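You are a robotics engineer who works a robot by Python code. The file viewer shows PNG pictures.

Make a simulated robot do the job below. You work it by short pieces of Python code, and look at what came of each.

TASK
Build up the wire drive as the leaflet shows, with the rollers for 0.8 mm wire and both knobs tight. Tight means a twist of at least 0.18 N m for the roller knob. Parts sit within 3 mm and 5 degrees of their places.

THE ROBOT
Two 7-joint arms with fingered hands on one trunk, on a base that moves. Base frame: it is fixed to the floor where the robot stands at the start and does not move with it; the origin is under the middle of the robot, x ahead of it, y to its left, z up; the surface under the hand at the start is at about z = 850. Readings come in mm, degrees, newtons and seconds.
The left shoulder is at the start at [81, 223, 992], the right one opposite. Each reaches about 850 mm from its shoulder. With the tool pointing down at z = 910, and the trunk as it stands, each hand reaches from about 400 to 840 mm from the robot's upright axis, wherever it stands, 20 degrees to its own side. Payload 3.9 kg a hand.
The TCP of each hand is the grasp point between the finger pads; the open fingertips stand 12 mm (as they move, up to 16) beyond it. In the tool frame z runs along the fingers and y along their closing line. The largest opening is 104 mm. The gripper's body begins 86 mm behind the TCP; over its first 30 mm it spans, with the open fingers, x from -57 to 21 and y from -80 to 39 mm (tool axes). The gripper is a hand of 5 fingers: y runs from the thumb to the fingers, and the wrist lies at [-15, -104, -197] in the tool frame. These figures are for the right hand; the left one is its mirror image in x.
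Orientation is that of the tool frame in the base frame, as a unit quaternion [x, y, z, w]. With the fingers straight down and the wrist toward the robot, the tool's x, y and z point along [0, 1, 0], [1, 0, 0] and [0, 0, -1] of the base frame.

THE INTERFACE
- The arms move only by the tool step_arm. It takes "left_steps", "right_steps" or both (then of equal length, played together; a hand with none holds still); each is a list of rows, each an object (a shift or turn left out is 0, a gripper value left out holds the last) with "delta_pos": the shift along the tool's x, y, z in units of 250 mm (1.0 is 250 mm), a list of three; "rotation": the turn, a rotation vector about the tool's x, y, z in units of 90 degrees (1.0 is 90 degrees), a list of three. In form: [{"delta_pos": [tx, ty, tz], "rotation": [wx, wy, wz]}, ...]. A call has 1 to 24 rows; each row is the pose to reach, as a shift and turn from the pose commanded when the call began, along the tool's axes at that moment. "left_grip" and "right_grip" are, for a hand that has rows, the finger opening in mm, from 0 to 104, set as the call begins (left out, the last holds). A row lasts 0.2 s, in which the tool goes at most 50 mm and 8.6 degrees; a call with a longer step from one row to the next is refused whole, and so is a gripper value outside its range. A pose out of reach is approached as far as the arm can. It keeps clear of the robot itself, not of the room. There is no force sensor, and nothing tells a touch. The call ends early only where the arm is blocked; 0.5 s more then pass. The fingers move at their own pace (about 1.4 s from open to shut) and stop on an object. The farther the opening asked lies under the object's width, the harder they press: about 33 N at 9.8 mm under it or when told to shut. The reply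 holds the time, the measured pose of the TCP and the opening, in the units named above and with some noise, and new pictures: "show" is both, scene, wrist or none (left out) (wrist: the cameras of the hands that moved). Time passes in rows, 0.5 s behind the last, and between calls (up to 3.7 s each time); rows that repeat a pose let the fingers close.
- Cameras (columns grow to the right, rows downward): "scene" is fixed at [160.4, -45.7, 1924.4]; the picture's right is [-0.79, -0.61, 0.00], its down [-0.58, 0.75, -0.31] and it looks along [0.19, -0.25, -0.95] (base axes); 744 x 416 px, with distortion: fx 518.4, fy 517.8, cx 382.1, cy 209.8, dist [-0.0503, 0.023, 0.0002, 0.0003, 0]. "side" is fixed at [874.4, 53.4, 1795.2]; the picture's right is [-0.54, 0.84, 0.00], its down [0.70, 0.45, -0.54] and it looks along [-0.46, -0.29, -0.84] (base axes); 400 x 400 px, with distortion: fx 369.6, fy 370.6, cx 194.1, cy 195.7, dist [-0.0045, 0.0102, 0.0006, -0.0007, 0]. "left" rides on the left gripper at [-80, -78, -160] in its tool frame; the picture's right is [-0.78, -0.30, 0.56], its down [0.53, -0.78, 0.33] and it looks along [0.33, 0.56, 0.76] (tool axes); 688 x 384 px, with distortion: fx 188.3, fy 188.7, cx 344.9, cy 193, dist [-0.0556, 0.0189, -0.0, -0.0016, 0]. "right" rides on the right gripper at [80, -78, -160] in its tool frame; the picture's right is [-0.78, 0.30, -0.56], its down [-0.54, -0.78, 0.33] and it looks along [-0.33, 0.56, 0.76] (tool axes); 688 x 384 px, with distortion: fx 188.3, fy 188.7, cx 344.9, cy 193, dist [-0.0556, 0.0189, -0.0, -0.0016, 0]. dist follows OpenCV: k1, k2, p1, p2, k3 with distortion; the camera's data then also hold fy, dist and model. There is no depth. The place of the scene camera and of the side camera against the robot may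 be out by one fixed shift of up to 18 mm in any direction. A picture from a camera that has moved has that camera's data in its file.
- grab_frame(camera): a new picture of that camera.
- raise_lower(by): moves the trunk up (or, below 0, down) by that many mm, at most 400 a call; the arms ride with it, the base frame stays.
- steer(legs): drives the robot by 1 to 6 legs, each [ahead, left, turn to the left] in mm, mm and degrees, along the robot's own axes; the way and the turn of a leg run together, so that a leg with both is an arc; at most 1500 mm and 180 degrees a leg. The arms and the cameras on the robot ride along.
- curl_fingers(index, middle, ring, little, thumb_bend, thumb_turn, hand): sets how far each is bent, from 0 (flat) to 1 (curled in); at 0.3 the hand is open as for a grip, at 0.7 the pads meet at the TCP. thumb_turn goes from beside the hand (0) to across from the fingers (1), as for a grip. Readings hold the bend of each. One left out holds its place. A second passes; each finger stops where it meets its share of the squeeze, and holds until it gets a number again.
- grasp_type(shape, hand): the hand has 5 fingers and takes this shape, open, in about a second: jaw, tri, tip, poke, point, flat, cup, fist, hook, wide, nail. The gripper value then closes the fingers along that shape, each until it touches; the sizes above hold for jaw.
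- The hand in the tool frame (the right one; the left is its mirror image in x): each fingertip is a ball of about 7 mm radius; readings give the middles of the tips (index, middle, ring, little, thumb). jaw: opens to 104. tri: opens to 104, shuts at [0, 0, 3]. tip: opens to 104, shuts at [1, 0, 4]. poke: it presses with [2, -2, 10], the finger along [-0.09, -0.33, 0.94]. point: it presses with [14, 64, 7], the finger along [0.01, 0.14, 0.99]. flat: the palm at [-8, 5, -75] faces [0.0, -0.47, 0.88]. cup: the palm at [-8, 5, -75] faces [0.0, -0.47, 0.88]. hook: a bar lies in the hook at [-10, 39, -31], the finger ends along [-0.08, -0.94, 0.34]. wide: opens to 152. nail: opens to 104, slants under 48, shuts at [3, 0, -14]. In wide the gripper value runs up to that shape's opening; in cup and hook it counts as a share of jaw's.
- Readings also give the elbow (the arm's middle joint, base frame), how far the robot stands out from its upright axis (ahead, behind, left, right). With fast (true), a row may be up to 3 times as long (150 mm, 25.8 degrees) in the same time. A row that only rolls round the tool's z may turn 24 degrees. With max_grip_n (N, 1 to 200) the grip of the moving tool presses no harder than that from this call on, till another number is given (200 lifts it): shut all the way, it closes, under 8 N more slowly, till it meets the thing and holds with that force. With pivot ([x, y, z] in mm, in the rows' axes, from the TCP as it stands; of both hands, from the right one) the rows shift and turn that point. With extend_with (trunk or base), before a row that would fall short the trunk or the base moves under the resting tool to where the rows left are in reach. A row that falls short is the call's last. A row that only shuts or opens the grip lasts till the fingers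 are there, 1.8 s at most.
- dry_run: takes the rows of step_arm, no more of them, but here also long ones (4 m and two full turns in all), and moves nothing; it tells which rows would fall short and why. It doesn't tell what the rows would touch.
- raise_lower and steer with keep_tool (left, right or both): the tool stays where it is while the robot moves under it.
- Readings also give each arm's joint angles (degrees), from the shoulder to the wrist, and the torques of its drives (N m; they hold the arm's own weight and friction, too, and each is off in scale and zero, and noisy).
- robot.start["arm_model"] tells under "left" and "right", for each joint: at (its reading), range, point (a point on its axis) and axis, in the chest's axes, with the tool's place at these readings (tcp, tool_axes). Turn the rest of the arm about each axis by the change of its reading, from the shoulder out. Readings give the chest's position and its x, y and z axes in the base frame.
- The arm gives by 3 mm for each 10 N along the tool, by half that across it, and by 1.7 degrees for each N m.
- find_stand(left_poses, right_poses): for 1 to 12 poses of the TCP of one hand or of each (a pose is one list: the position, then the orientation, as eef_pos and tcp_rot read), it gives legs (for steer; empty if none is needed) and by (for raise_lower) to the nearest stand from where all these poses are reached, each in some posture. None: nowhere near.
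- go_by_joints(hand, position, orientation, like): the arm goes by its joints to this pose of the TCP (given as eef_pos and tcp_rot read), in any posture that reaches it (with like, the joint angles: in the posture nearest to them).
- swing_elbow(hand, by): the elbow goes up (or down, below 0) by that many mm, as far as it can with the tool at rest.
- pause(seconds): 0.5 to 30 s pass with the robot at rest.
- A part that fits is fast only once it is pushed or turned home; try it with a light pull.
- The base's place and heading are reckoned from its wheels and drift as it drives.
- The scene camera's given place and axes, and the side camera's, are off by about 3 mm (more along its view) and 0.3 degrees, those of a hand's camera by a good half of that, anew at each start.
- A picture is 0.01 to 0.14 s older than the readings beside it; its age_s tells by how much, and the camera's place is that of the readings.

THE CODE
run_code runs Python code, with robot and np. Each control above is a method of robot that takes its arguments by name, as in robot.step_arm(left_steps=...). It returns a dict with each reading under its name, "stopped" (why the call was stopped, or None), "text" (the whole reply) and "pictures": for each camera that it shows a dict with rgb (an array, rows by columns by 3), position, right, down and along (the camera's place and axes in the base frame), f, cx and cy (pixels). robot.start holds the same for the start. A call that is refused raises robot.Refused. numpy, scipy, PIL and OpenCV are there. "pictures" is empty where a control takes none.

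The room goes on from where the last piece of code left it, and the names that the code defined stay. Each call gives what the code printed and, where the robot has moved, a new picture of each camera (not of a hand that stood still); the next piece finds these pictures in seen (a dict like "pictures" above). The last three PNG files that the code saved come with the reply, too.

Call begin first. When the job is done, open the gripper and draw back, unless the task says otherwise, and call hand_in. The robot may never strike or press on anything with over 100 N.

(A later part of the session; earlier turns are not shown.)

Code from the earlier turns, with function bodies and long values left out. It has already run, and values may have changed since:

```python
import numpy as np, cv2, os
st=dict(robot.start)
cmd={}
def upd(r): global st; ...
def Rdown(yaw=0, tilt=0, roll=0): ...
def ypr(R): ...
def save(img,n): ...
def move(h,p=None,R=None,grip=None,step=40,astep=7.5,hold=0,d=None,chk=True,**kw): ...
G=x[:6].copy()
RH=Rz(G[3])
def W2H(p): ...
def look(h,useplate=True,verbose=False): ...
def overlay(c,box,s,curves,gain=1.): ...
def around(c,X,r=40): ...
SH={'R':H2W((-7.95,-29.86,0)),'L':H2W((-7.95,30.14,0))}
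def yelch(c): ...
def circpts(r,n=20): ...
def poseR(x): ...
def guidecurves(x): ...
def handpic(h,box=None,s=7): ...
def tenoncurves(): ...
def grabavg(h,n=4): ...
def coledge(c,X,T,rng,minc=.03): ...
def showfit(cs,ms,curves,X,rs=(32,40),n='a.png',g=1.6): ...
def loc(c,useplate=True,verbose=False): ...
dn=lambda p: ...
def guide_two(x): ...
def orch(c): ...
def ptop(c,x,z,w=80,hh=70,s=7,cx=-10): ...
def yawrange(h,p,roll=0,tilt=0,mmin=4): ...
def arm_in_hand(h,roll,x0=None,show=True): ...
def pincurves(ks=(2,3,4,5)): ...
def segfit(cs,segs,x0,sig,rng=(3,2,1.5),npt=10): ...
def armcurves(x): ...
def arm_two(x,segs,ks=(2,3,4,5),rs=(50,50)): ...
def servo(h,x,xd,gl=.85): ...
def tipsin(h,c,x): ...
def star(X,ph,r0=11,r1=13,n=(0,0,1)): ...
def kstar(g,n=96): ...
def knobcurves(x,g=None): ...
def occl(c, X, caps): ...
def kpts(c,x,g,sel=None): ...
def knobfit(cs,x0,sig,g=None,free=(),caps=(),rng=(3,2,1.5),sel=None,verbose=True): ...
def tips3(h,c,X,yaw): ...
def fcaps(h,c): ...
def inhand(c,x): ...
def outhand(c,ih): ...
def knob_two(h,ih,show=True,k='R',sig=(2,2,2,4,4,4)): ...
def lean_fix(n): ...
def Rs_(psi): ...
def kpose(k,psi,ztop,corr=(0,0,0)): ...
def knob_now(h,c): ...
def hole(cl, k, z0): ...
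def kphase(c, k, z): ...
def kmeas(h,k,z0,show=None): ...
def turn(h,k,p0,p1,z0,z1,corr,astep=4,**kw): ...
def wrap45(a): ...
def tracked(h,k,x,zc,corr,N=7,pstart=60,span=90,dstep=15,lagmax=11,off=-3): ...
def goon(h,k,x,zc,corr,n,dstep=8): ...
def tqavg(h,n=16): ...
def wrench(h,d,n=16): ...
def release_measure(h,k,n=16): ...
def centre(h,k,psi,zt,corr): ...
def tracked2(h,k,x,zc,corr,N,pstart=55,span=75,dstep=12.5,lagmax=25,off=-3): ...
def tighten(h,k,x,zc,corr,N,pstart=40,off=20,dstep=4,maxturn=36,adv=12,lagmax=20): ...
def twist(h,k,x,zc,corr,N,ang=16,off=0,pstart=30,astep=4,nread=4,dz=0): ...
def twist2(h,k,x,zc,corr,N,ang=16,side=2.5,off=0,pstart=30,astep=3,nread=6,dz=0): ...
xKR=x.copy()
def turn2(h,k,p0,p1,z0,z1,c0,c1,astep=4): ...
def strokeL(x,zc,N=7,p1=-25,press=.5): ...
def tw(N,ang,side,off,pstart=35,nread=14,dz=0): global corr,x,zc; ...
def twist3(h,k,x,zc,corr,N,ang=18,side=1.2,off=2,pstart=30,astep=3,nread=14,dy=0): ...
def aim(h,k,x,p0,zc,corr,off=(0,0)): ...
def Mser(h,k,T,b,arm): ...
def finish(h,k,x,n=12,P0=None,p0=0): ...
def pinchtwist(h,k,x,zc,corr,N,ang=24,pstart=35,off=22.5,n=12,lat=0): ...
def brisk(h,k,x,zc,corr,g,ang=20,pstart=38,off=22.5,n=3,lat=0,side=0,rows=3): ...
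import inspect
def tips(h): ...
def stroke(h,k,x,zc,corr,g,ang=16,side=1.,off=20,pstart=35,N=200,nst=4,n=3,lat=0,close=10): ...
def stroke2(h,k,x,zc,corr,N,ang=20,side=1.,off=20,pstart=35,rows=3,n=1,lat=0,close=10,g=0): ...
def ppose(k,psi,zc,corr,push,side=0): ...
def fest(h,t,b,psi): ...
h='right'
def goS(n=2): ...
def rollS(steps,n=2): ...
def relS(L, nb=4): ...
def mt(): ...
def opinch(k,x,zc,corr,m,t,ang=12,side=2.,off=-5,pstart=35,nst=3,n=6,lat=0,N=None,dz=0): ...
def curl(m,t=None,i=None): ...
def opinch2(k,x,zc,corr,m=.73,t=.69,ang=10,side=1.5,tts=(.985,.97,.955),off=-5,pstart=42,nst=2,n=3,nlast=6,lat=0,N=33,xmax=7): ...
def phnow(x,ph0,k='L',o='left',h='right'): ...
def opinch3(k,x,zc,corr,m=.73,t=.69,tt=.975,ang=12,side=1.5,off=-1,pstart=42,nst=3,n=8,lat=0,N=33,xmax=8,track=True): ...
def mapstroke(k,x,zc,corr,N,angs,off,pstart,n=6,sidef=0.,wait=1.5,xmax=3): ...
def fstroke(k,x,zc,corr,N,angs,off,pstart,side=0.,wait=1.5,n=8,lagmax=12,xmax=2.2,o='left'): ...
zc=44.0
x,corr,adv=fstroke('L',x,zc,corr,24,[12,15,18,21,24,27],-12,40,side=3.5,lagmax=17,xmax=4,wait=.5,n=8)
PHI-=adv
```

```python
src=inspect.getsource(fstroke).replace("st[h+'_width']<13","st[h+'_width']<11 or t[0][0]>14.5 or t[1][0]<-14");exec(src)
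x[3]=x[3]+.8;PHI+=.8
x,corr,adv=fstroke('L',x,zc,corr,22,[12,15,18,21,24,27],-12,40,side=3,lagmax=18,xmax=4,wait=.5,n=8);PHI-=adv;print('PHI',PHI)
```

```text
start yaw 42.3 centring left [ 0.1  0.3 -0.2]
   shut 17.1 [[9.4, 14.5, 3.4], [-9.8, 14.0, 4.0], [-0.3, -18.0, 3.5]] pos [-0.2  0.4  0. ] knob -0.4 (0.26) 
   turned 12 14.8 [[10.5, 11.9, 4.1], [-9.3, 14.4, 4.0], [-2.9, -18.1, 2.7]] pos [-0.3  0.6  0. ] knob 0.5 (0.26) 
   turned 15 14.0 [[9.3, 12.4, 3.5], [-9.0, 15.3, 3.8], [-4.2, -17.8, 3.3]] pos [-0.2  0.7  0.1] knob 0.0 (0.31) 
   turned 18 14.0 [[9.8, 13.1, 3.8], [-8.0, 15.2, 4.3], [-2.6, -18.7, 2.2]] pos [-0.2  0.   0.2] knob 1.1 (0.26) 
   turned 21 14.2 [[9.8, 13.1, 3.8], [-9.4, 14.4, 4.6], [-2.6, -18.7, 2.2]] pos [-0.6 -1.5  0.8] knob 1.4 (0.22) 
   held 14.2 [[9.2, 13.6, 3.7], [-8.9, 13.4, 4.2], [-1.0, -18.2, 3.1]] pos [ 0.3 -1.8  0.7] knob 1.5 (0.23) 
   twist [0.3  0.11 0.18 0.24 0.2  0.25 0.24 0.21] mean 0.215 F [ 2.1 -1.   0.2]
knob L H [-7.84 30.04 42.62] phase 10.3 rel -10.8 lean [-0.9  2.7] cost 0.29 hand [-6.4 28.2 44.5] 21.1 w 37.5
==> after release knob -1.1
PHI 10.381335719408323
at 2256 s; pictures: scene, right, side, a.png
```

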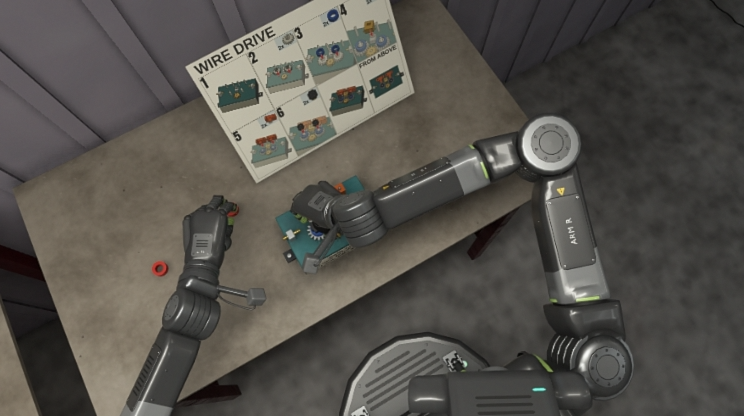

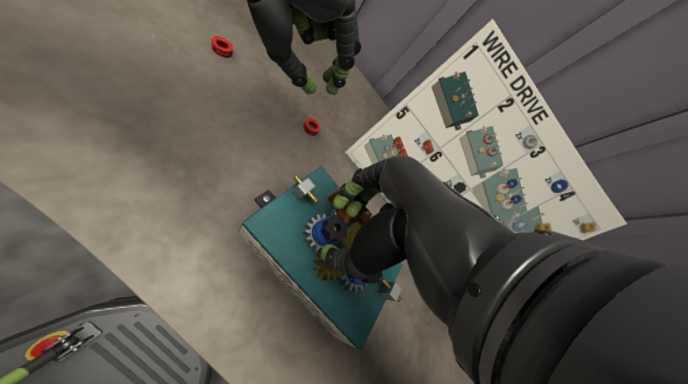

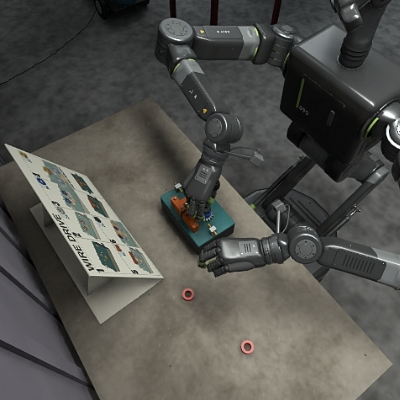

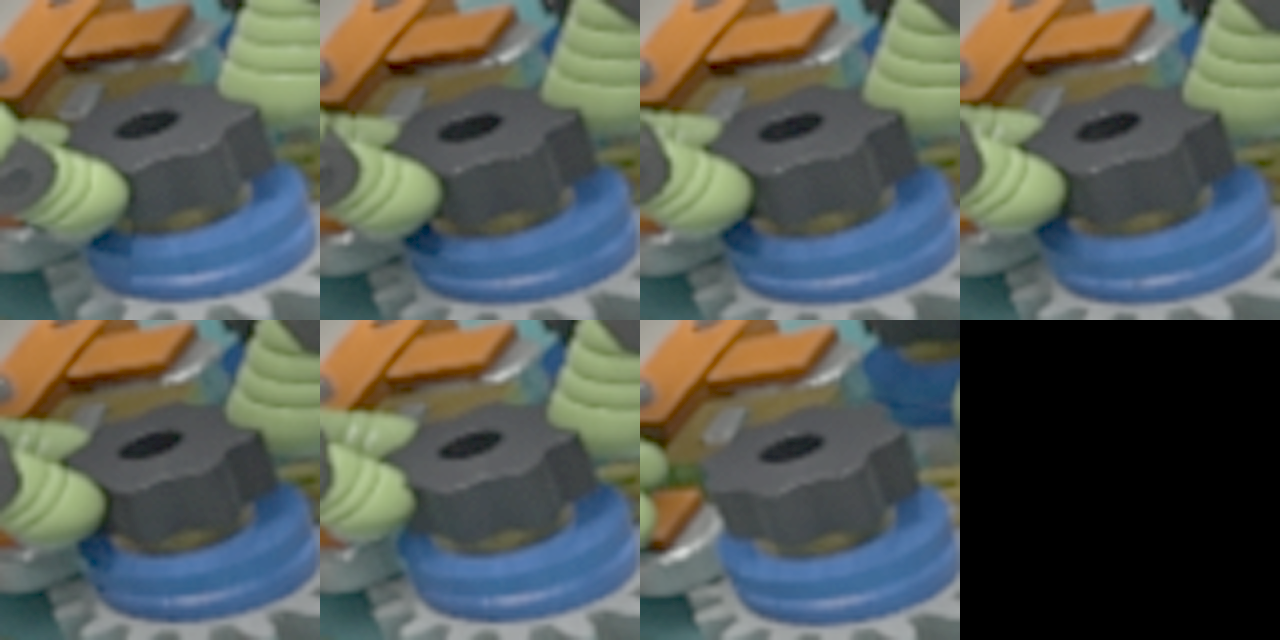

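```python
zc=43.6
x,corr,adv=fstroke('L',x,zc,corr,25,[12,15,18,21,24,27],-12,40,side=2.6,lagmax=18,xmax=4,wait=.5,n=8);PHI-=adv;print('PHI',PHI)
```

```text
start yaw 43.3 centring left [-0.2  0.2  0.1]
   shut 14.7 [[9.7, 12.7, 4.4], [-8.2, 14.0, 4.0], [0.6, -18.3, 3.2]] pos [-0.2  0.3  0. ] knob 0.6 (0.29) 
   turned 12 14.1 [[10.8, 12.3, 4.7], [-10.2, 13.2, 4.4], [-2.1, -16.5, 1.4]] pos [-1.2 -0.9  0. ] knob 1.3 (0.27) 
   turned 15 13.2 [[9.4, 12.4, 4.5], [-10.2, 13.2, 4.4], [-2.9, -17.6, 2.5]] pos [-1.   0.2 -0.2] knob 2.9 (0.32) 
   turned 18 12.6 [[8.2, 14.3, 5.2], [-8.3, 14.0, 3.6], [-1.6, -18.1, 2.6]] pos [-0.8 -2.  -0.8] knob 3.4 (0.27) 
   turned 21 13.0 [[5.5, 13.6, 4.8], [-8.3, 14.0, 3.6], [-1.6, -18.1, 2.6]] pos [-0.5 -2.3 -0.8] knob 4.1 (0.27) 
   turned 24 12.9 [[9.2, 13.9, 4.1], [-8.7, 12.8, 3.5], [-0.8, -17.9, 3.2]] pos [ 0.4 -2.8 -0.4] knob 4.4 (0.25) 
   held 12.6 [[6.2, 14.1, 4.3], [-11.8, 12.8, 3.2], [-2.4, -18.2, 3.3]] pos [-0.3 -2.1  0.9] knob 4.9 (0.25) 
   twist [0.32 0.25 0.32 0.24 0.36 0.36 0.3  0.3 ] mean 0.305 F [-0.6  1.2 -1. ]
knob L H [-7.92 30.18 42.79] phase 7.4 rel -11.8 lean [-1.6  2.5] cost 0.32 hand [-6.9 28.1 43.2] 19.2 w 37.8
==> after release knob 2.9
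PHI 7.45129207739841
at 2278 s; pictures: scene, side, a.png
```

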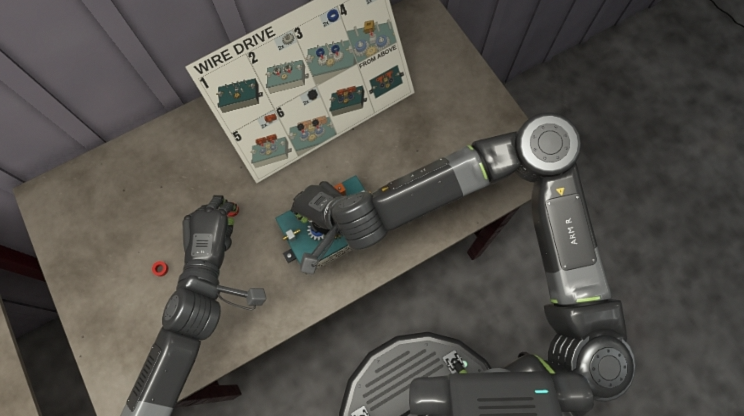

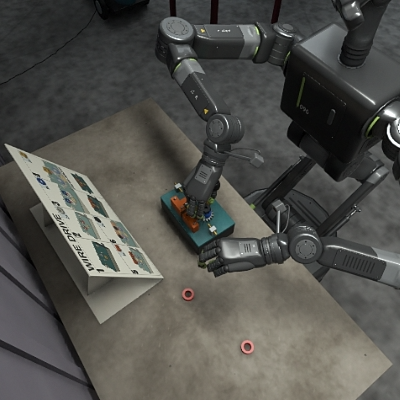

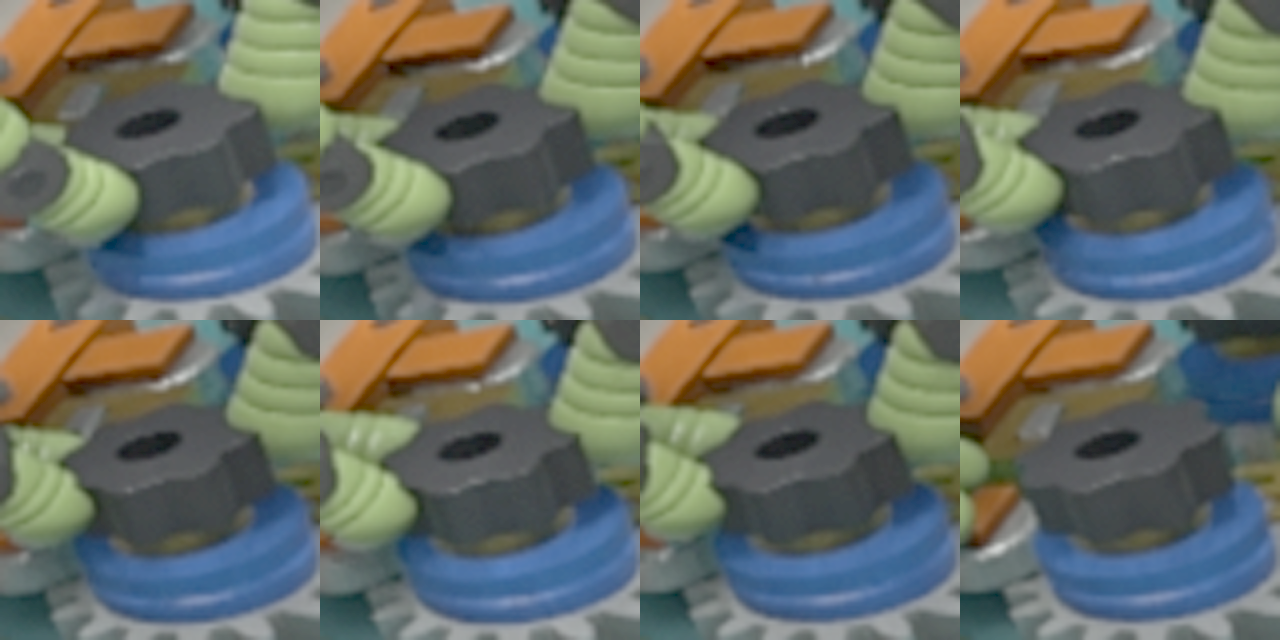

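```python
xKL=x.copy();corrL=corr.copy()
psi=ypr(cmd[h][1])[0];move(h,*kpose('L',psi,zc+50,corr),step=12,verbose=False)
move('left',(575,110,975),Rdown(-30,35),step=20,verbose=True)
move(h,*kpose('R',30,zc+50,corr),step=20,verbose=True)
print(st['right_elbow'],xKR)
move(h,*kpose('R',30,zc+16,corr),step=12,verbose=False)
c=look(h);e=np.r_[W2H(SH['R'])[:2],zc+16]-knob_now(h,c)[0];print(e);corr=corr+RH.apply(e)*.9
move(h,*kpose('R',30,zc+16,corr),verbose=False,chk=False)
k='R';x,c,cl=kmeas(h,k,42.9,'b.png')
```

```text
left t 2281.3 pos [574.08 108.7  976.3 ] ytr [-29.86  35.32  -0.04] err [-0.92 -1.3   1.3 ] [-0.2  -0.26  0.15] w 8.0 q [  71.   50.  -69.  114. -151.   39. -129.] stop None
right t 2282.4 pos [ 484.08  -28.94 1002.8 ] ytr [29.68 -0.29  1.72] err [-0.35 -2.14  0.99] [ 0.05  0.37 -0.32] w 37.8 q [110.  35. -95. 110.  76. -63.  53.] stop None
[118.5, -517.0, 1199.9] [483.   -28.01 951.06  13.23  -0.36   2.1 ]
[-1.44  0.8  -0.61]
knob R H [ -7.86 -30.02  42.93] phase 12.5 rel -17.2 lean [-0.4  2.5] cost 0.31 hand [ -7.5 -30.   58.9] 29.7 w 37.8
at 2284 s; pictures: scene, right, left, side, b.png
```

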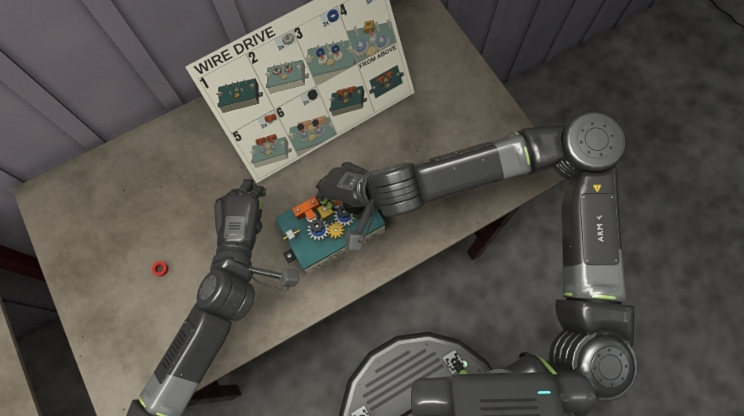

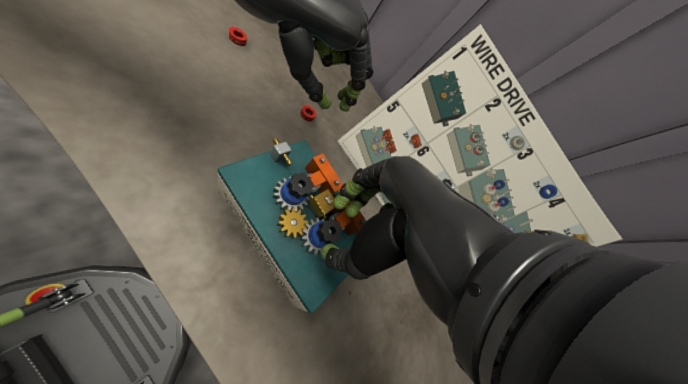

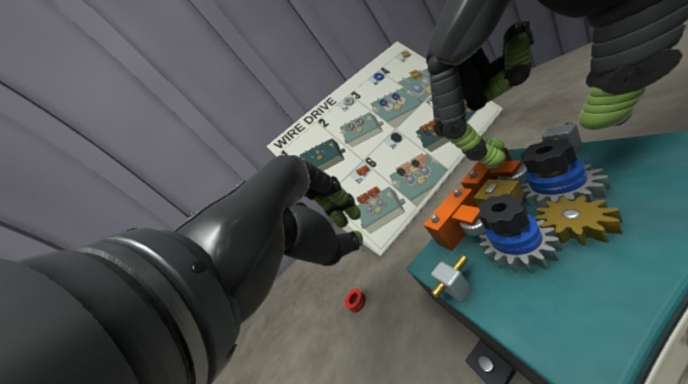

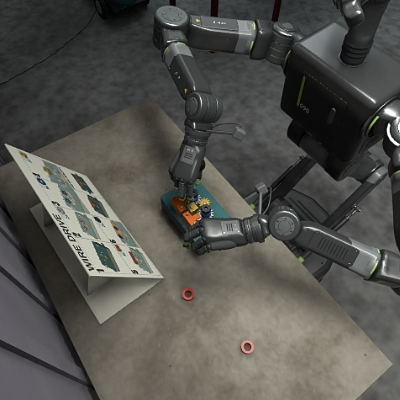

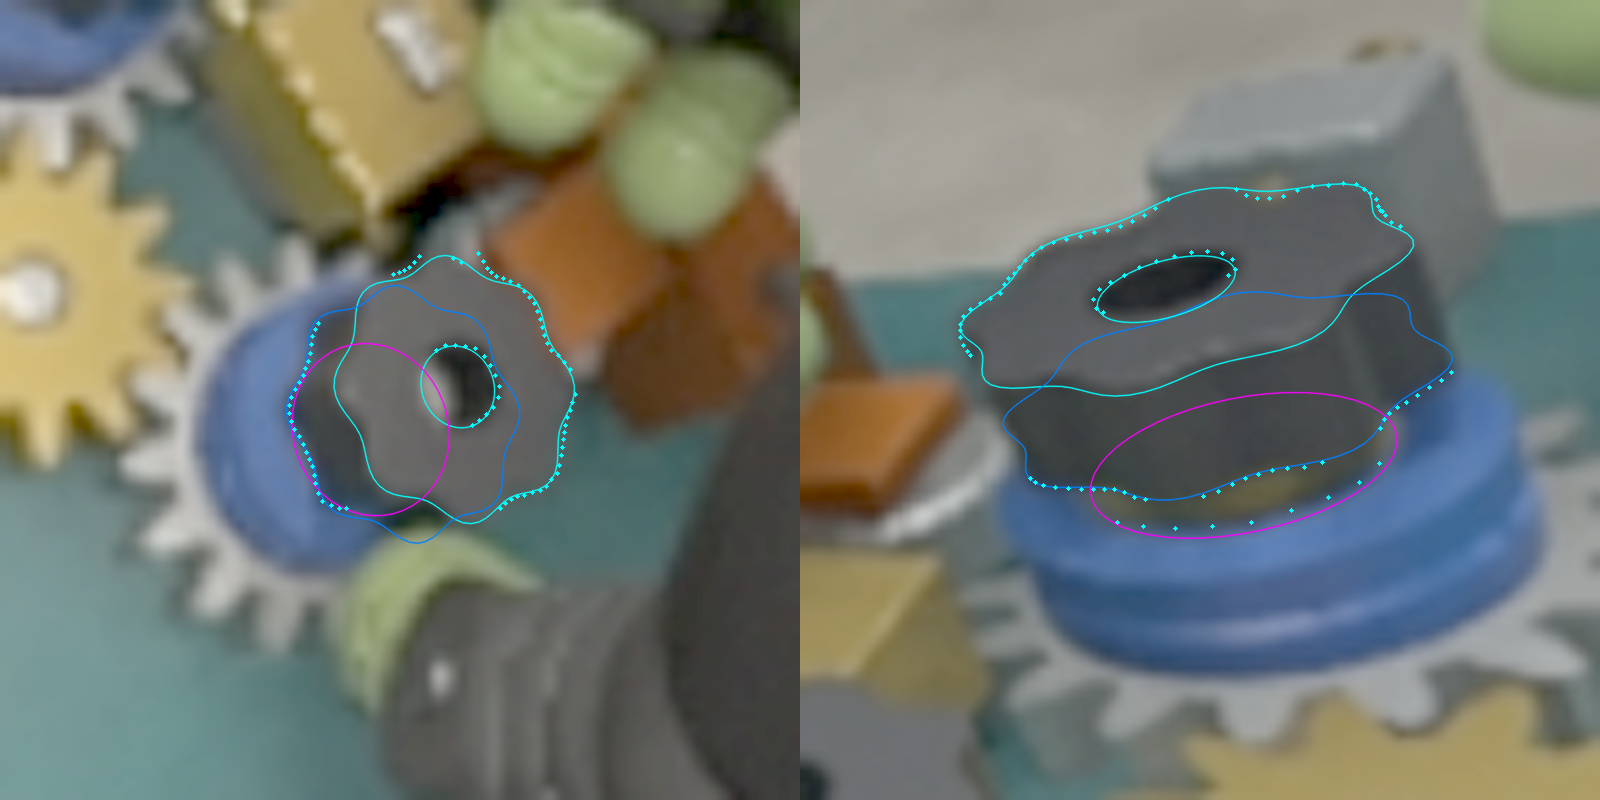

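```python
zc=43.9
move(h,*kpose('R',30,zc+4,corr),step=6,verbose=False,chk=False);move(h,*kpose('R',30,zc,corr),step=4,verbose=True,chk=False)
PHR=x[3]%45
x,corr,adv=fstroke('R',x,zc,corr,23,[12,15,18,21,24,27],-12,40,side=2.6,lagmax=18,xmax=4,wait=.5,n=8);PHR-=adv;print('PHR',PHR)
```

```text
right t 2285.3 pos [482.13 -26.29 951.5 ] ytr [29.68 -0.29  1.72] err [-1.   -0.2  -0.06] [ 0.05  0.37 -0.32] w 37.8 q [105.  35. -98. 112.  68. -60.  57.] stop None
start yaw 45.5 centring left [-0.1 -0.1  0.1]
   shut 16.4 [[10.6, 12.6, 3.8], [-9.6, 14.6, 3.3], [-1.2, -17.8, 2.4]] pos [-0.9  0.4  0.7] knob 1.3 (0.34) 
   turned 12 15.0 [[8.4, 13.4, 4.2], [-7.8, 15.1, 4.4], [-2.8, -18.7, 2.2]] pos [ 0.1 -0.4  0.2] knob 0.9 (0.28) 
   turned 15 14.3 [[8.4, 13.4, 4.2], [-7.8, 15.1, 4.4], [-2.8, -18.7, 2.2]] pos [ 0.2 -0.5  0.2] knob 2.0 (0.27) 
   turned 18 14.2 [[8.4, 13.4, 4.2], [-7.8, 15.1, 4.4], [-4.0, -18.2, 2.8]] pos [ 0.3 -0.6  0.3] knob 0.8 (0.25) 
   turned 21 14.2 [[8.4, 13.4, 4.2], [-7.8, 15.1, 4.4], [-4.0, -18.2, 2.8]] pos [-1.8  0.4  1. ] knob 1.2 (0.33) 
   held 14.4 [[8.7, 13.8, 4.0], [-8.0, 12.6, 2.5], [0.3, -17.9, 2.6]] pos [-0.9 -3.7  0.7] knob 2.2 (0.28) 
   twist [0.41 0.17 0.23 0.21 0.24 0.2  0.22 0.31] mean 0.249 F [0.4 2.3 0.1]
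knob R H [ -7.92 -29.92  43.11] phase 12.0 rel -12.3 lean [-0.7  2.1] cost 0.3 hand [ -6.9 -31.5  43.8] 24.3 w 37.5
==> after release knob 0.5
PHR 12.011798746990207
at 2305 s; pictures: scene, right, side, a.png
```

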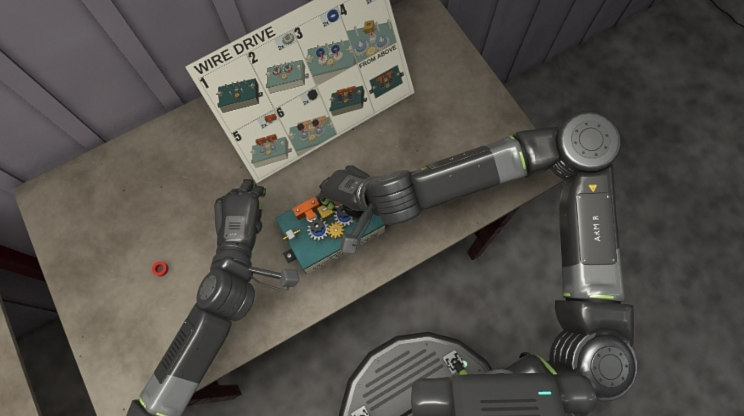

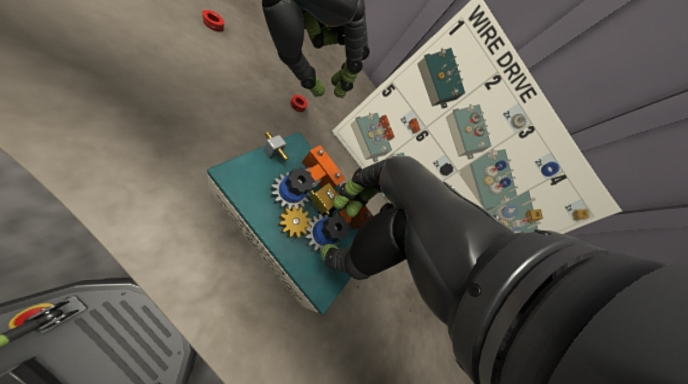

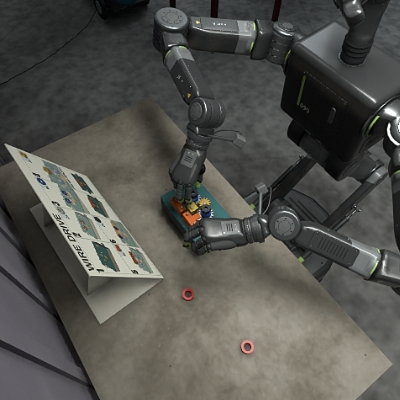

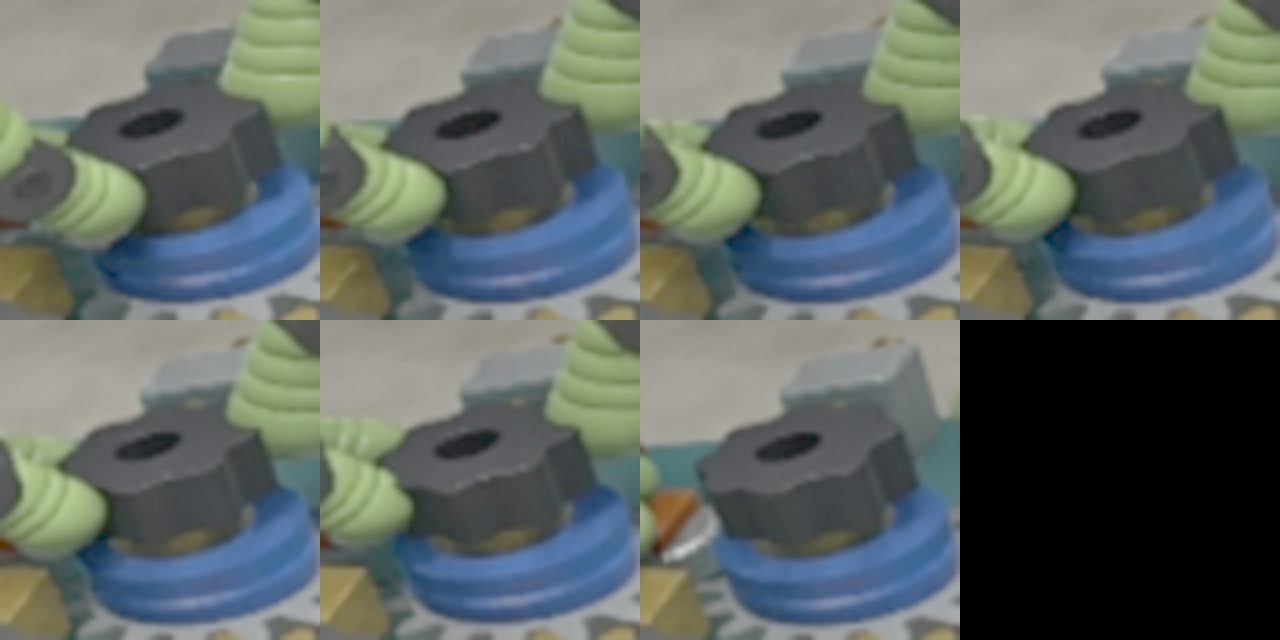

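```python
psi=ypr(cmd[h][1])[0];move(h,*kpose('R',psi,zc+55,corr),step=12,verbose=False)
move('left',(575,170,975),Rdown(-30,35),step=20,verbose=False)
move(h,(500,-115,1015),Rdown(30,10),step=20,verbose=False)
move(h,(575,-115,978),Rdown(30,35),step=20,verbose=True)
cr=loc(grabavg('right',4));cl=loc(grabavg('left',4))
for kk in 'LR':
    rs=[knobfit([cr,cl],np.r_[SH[kk][:2],G[2]+42.9,ph,0,0],(.4,.4,2,15,.7,.7),verbose=False) for ph in (0,15,30)]
    r=min(rs,key=lambda r:r[3]);print(kk,W2H(r[0][:3]).round(1),'phase',round(r[0][3]%45,1),'cost',round(r[3],2))
X=np.r_[(SH['L'][:2]+SH['R'][:2])/2,G[2]+20]
save(overlay(cr,around(cr,X,110),5,[],1.6),'a.png');save(overlay(cl,around(cl,X,110),5,[],1.6),'b.png')
sc=grabavg('scene',4);import cv2
save(cv2.resize(np.clip(sc['rgb'][0:290,170:430],0,255).astype(np.uint8),None,fx=4,fy=4,interpolation=cv2.INTER_CUBIC),'c.png')
```

```text
right t 2311.8 pos [ 573.58 -115.67  978.1 ] ytr [29.87 34.75  0.27] err [-1.42 -0.67  0.1 ] [ 0.11  0.35 -0.13] w 37.5 q [ 87.  56. -90. 114.  23. -32.  66.] stop None
L [-8.2 30.3 43.2] phase 8.2 cost 0.44
R [ -8.1 -29.7  43.1] phase 13.1 cost 0.38
at 2312 s; pictures: scene, right, left, side, a.png, b.png, c.png
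```

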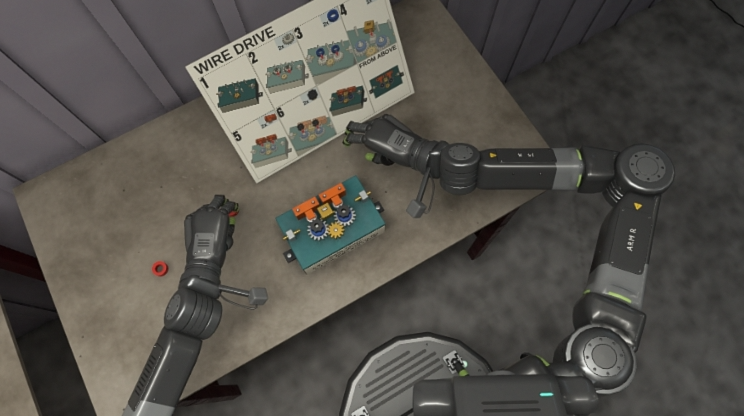

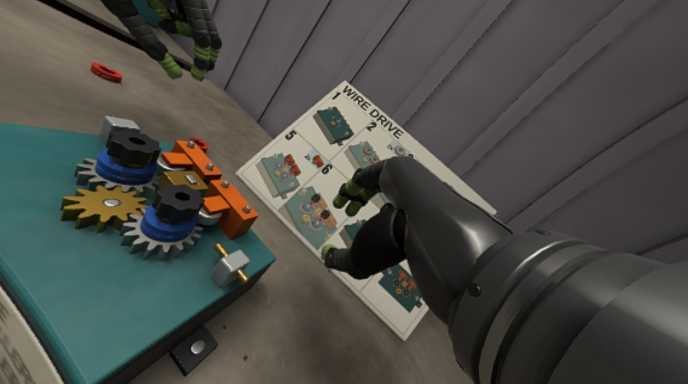

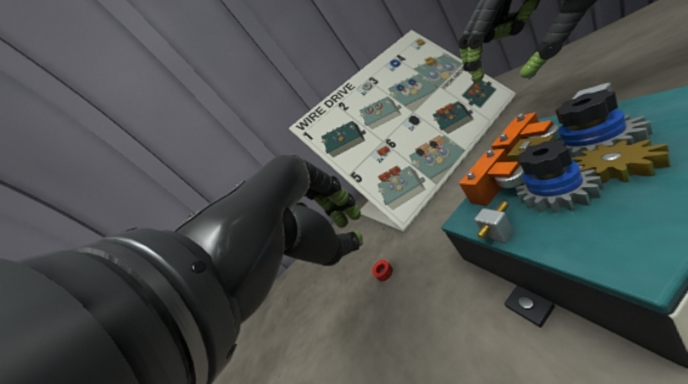

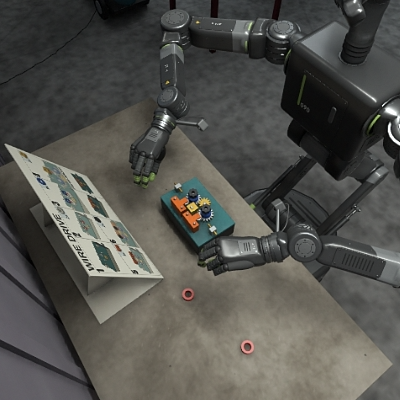

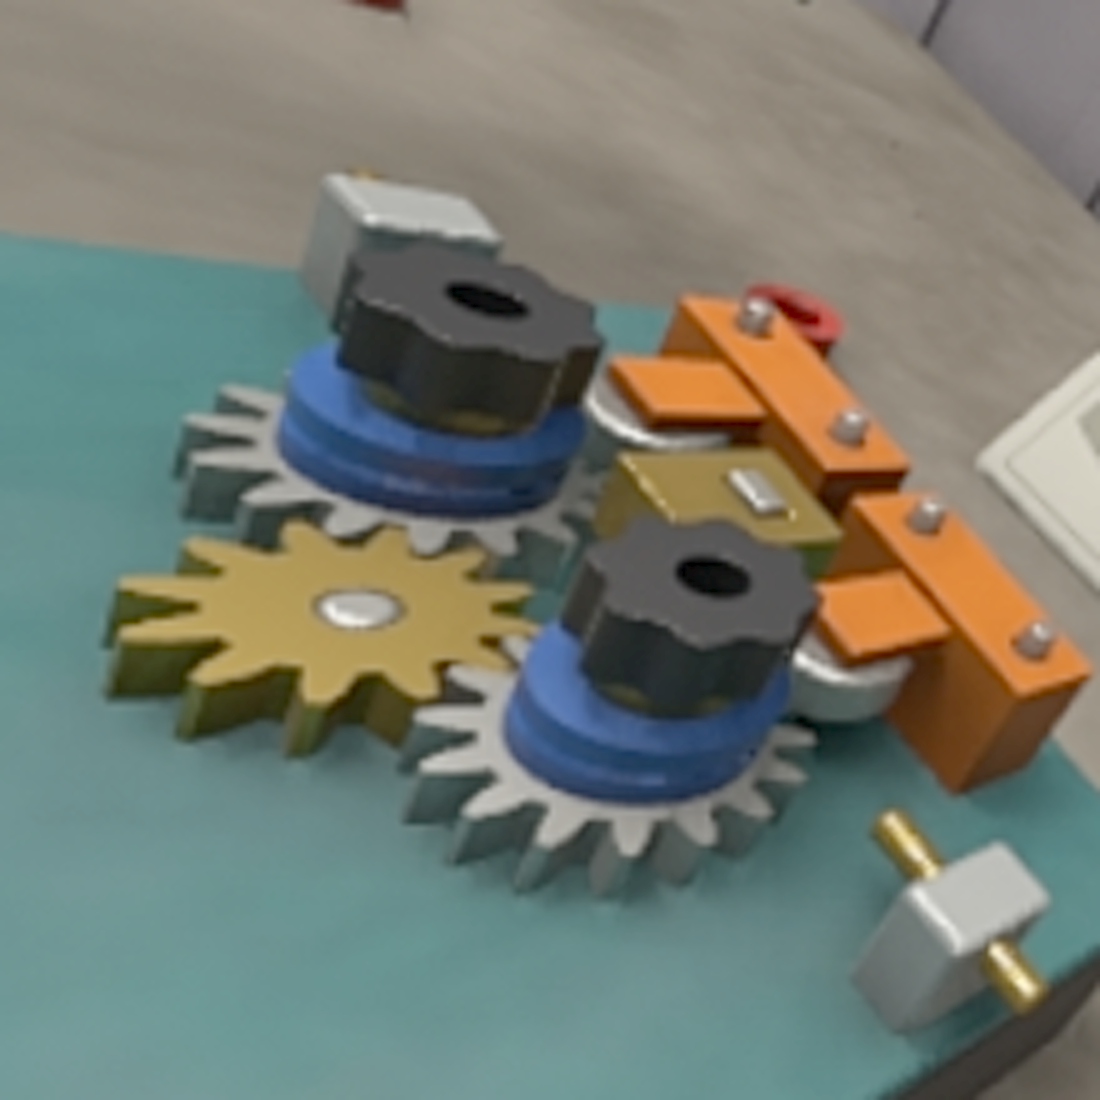

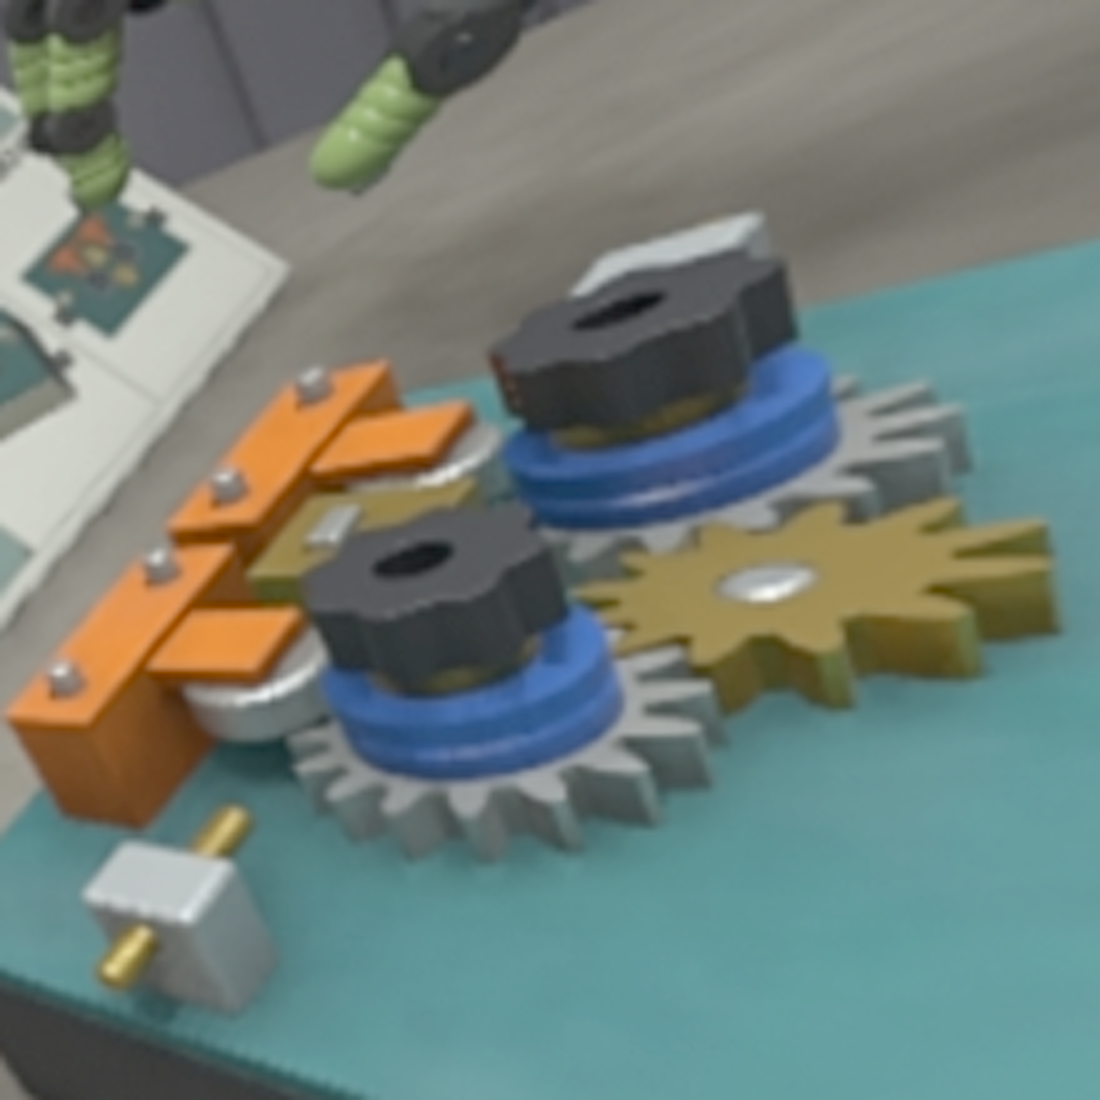

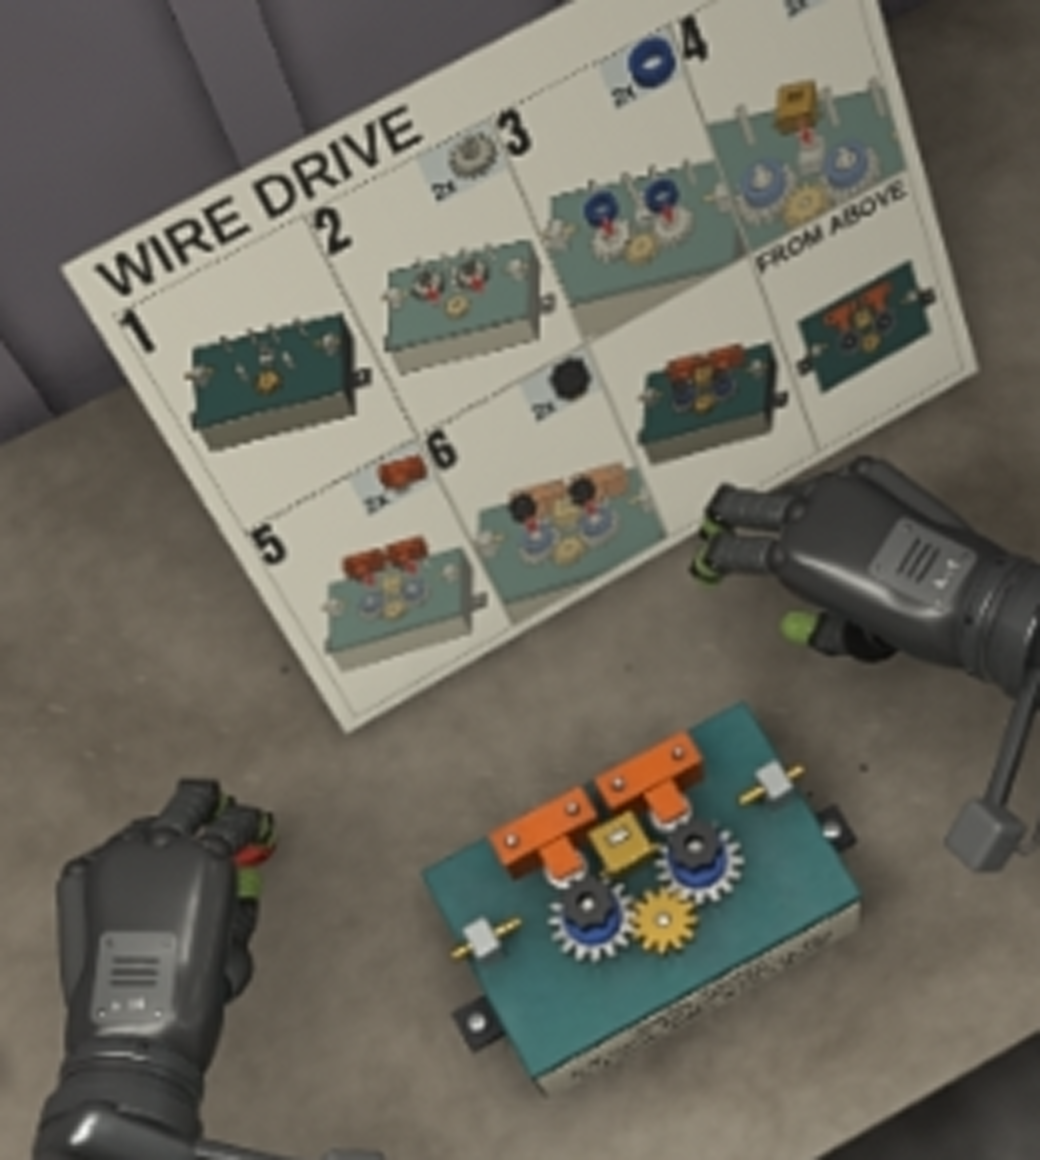

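```python
move('right',(540,-160,1040),Rdown(20,30),step=25,verbose=False)
move('left',(540,210,1040),Rdown(-20,30),step=25,verbose=False)
move('right',(470,-240,1080),Rdown(10,25),step=25,verbose=False)
move('left',(470,260,1080),Rdown(-10,25),step=25,verbose=False)
move('right',grip=90,hold=7,max_grip_n=200);move('left',grip=90,hold=7)
upd(robot.pause(seconds=3))
sc=grabavg('scene',4)
save(cv2.resize(np.clip(sc['rgb'][130:310,130:430],0,255).astype(np.uint8),None,fx=4,fy=4,interpolation=cv2.INTER_CUBIC),'c.png')
s0=robot.start['pictures'].get('scene') if 'pictures' in robot.start else None
if s0 is not None:save(cv2.resize(np.array(s0['rgb']).astype(np.uint8)[100:340,100:560],None,fx=2.6,fy=2.6,interpolation=cv2.INTER_CUBIC),'a.png')
save(cv2.resize(np.clip(sc['rgb'],0,255).astype(np.uint8)[100:340,100:560],None,fx=2.6,fy=2.6,interpolation=cv2.INTER_CUBIC),'b.png')
```

```text
right t 2321.4 pos [ 468.77 -240.91 1079.9 ] ytr [10.24 24.6   0.31] err [-1.23 -0.91 -0.1 ] [0.23 0.45 0.24] w 90.7 q [106.  77. -84. 134.  56. -62.  58.] stop None
left t 2324.2 pos [ 468.73  260.16 1081.3 ] ytr [-9.98 25.23  0.08] err [-1.27  0.16  1.3 ] [ 0.04 -0.24  0.02] w 90.3 q [  86.   75.  -62.  133. -124.   64. -127.] stop None
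at 2327 s; pictures: scene, right, left, side, c.png, a.png, b.png
```

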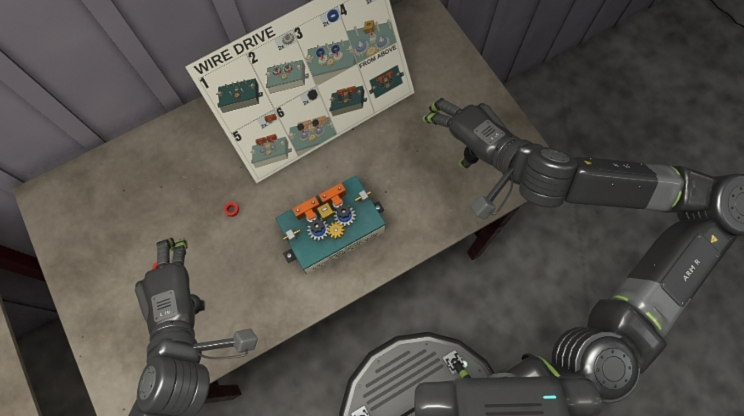

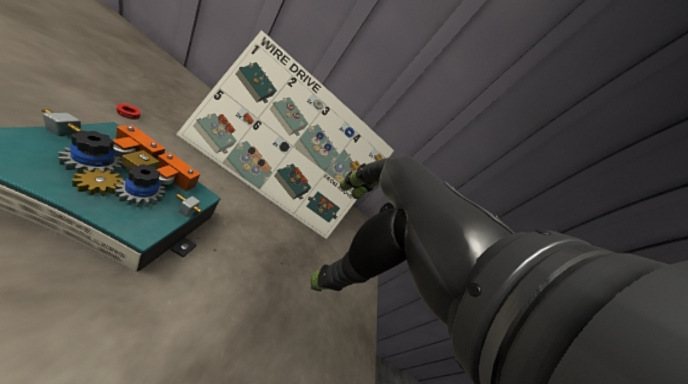

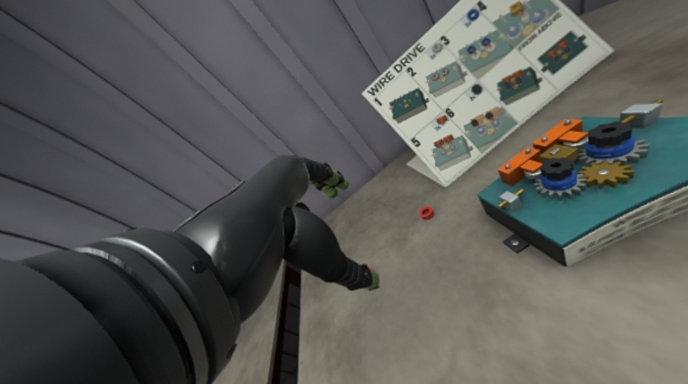

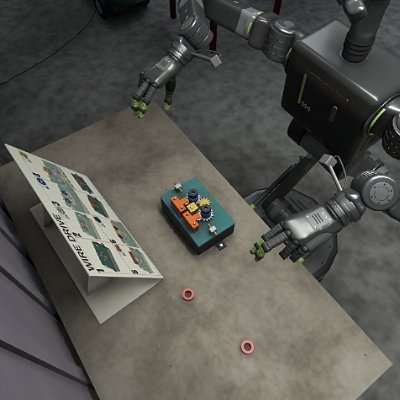

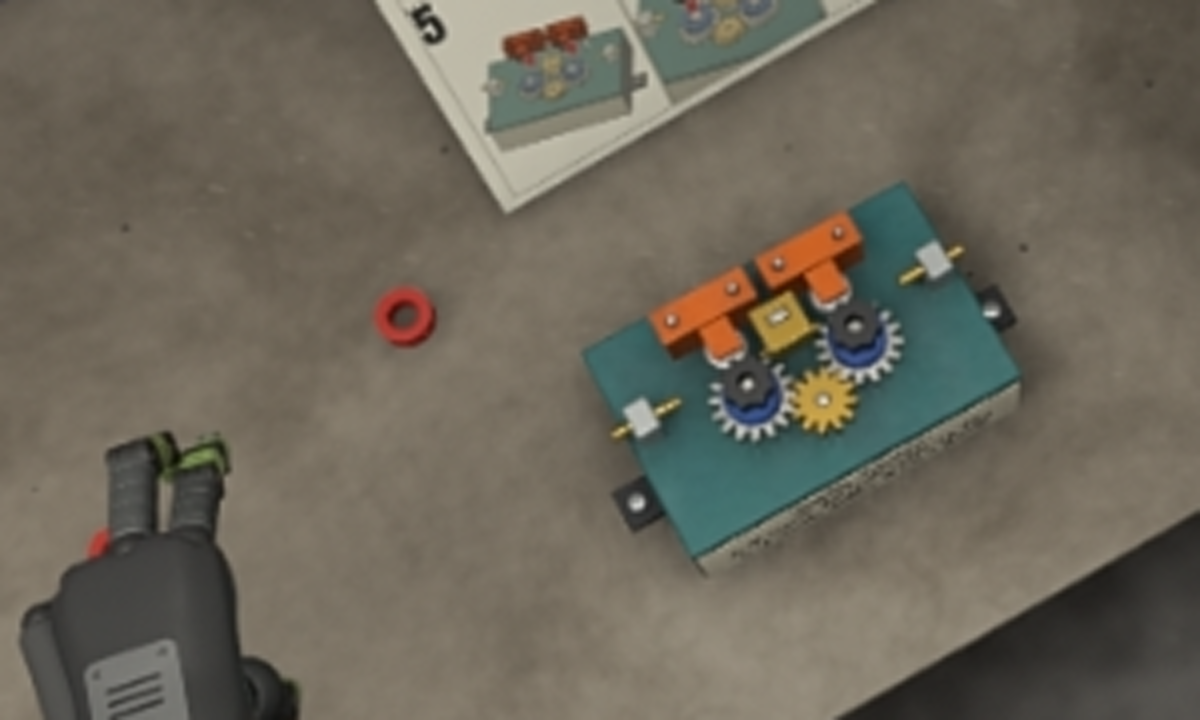

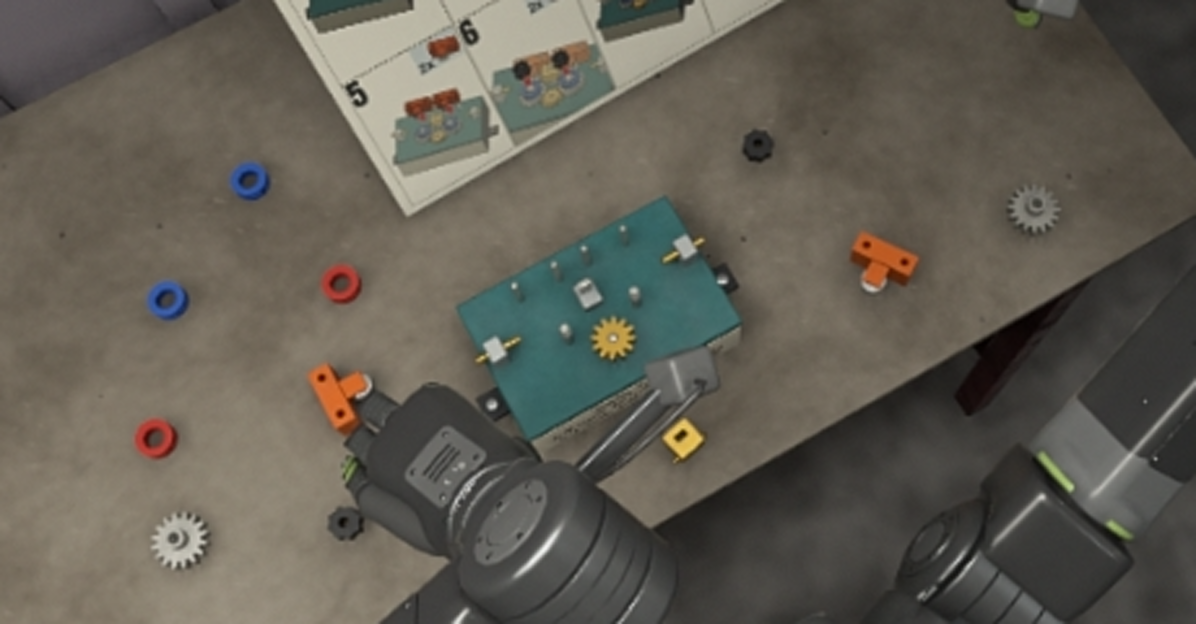

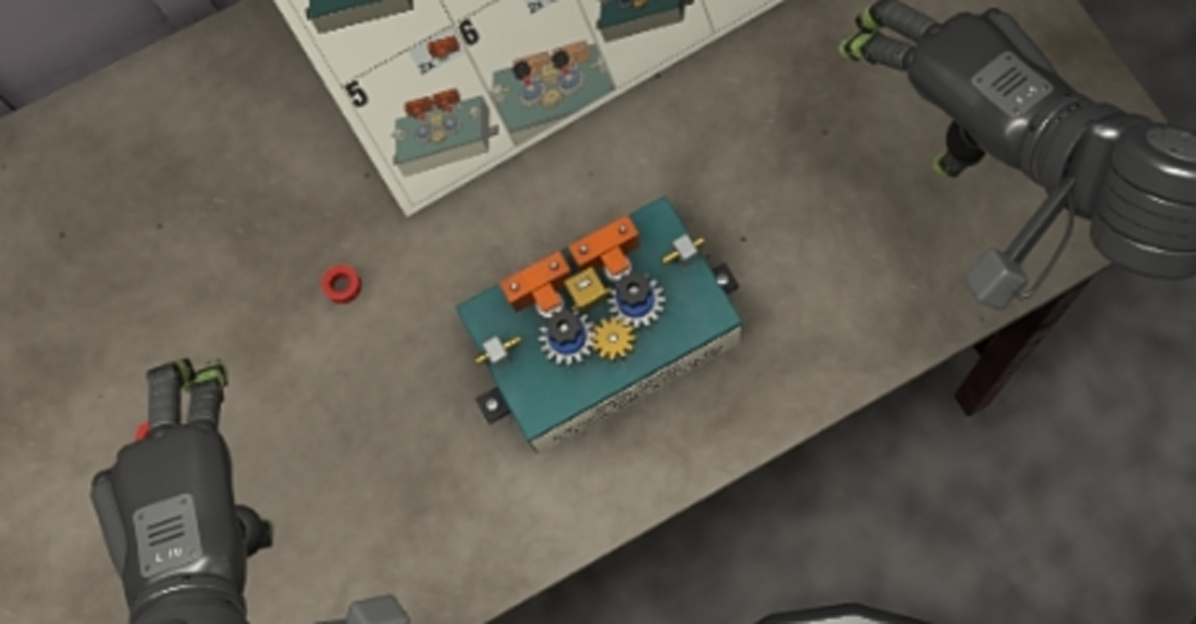

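Request:
hand_in()

```text
Handed in.
```

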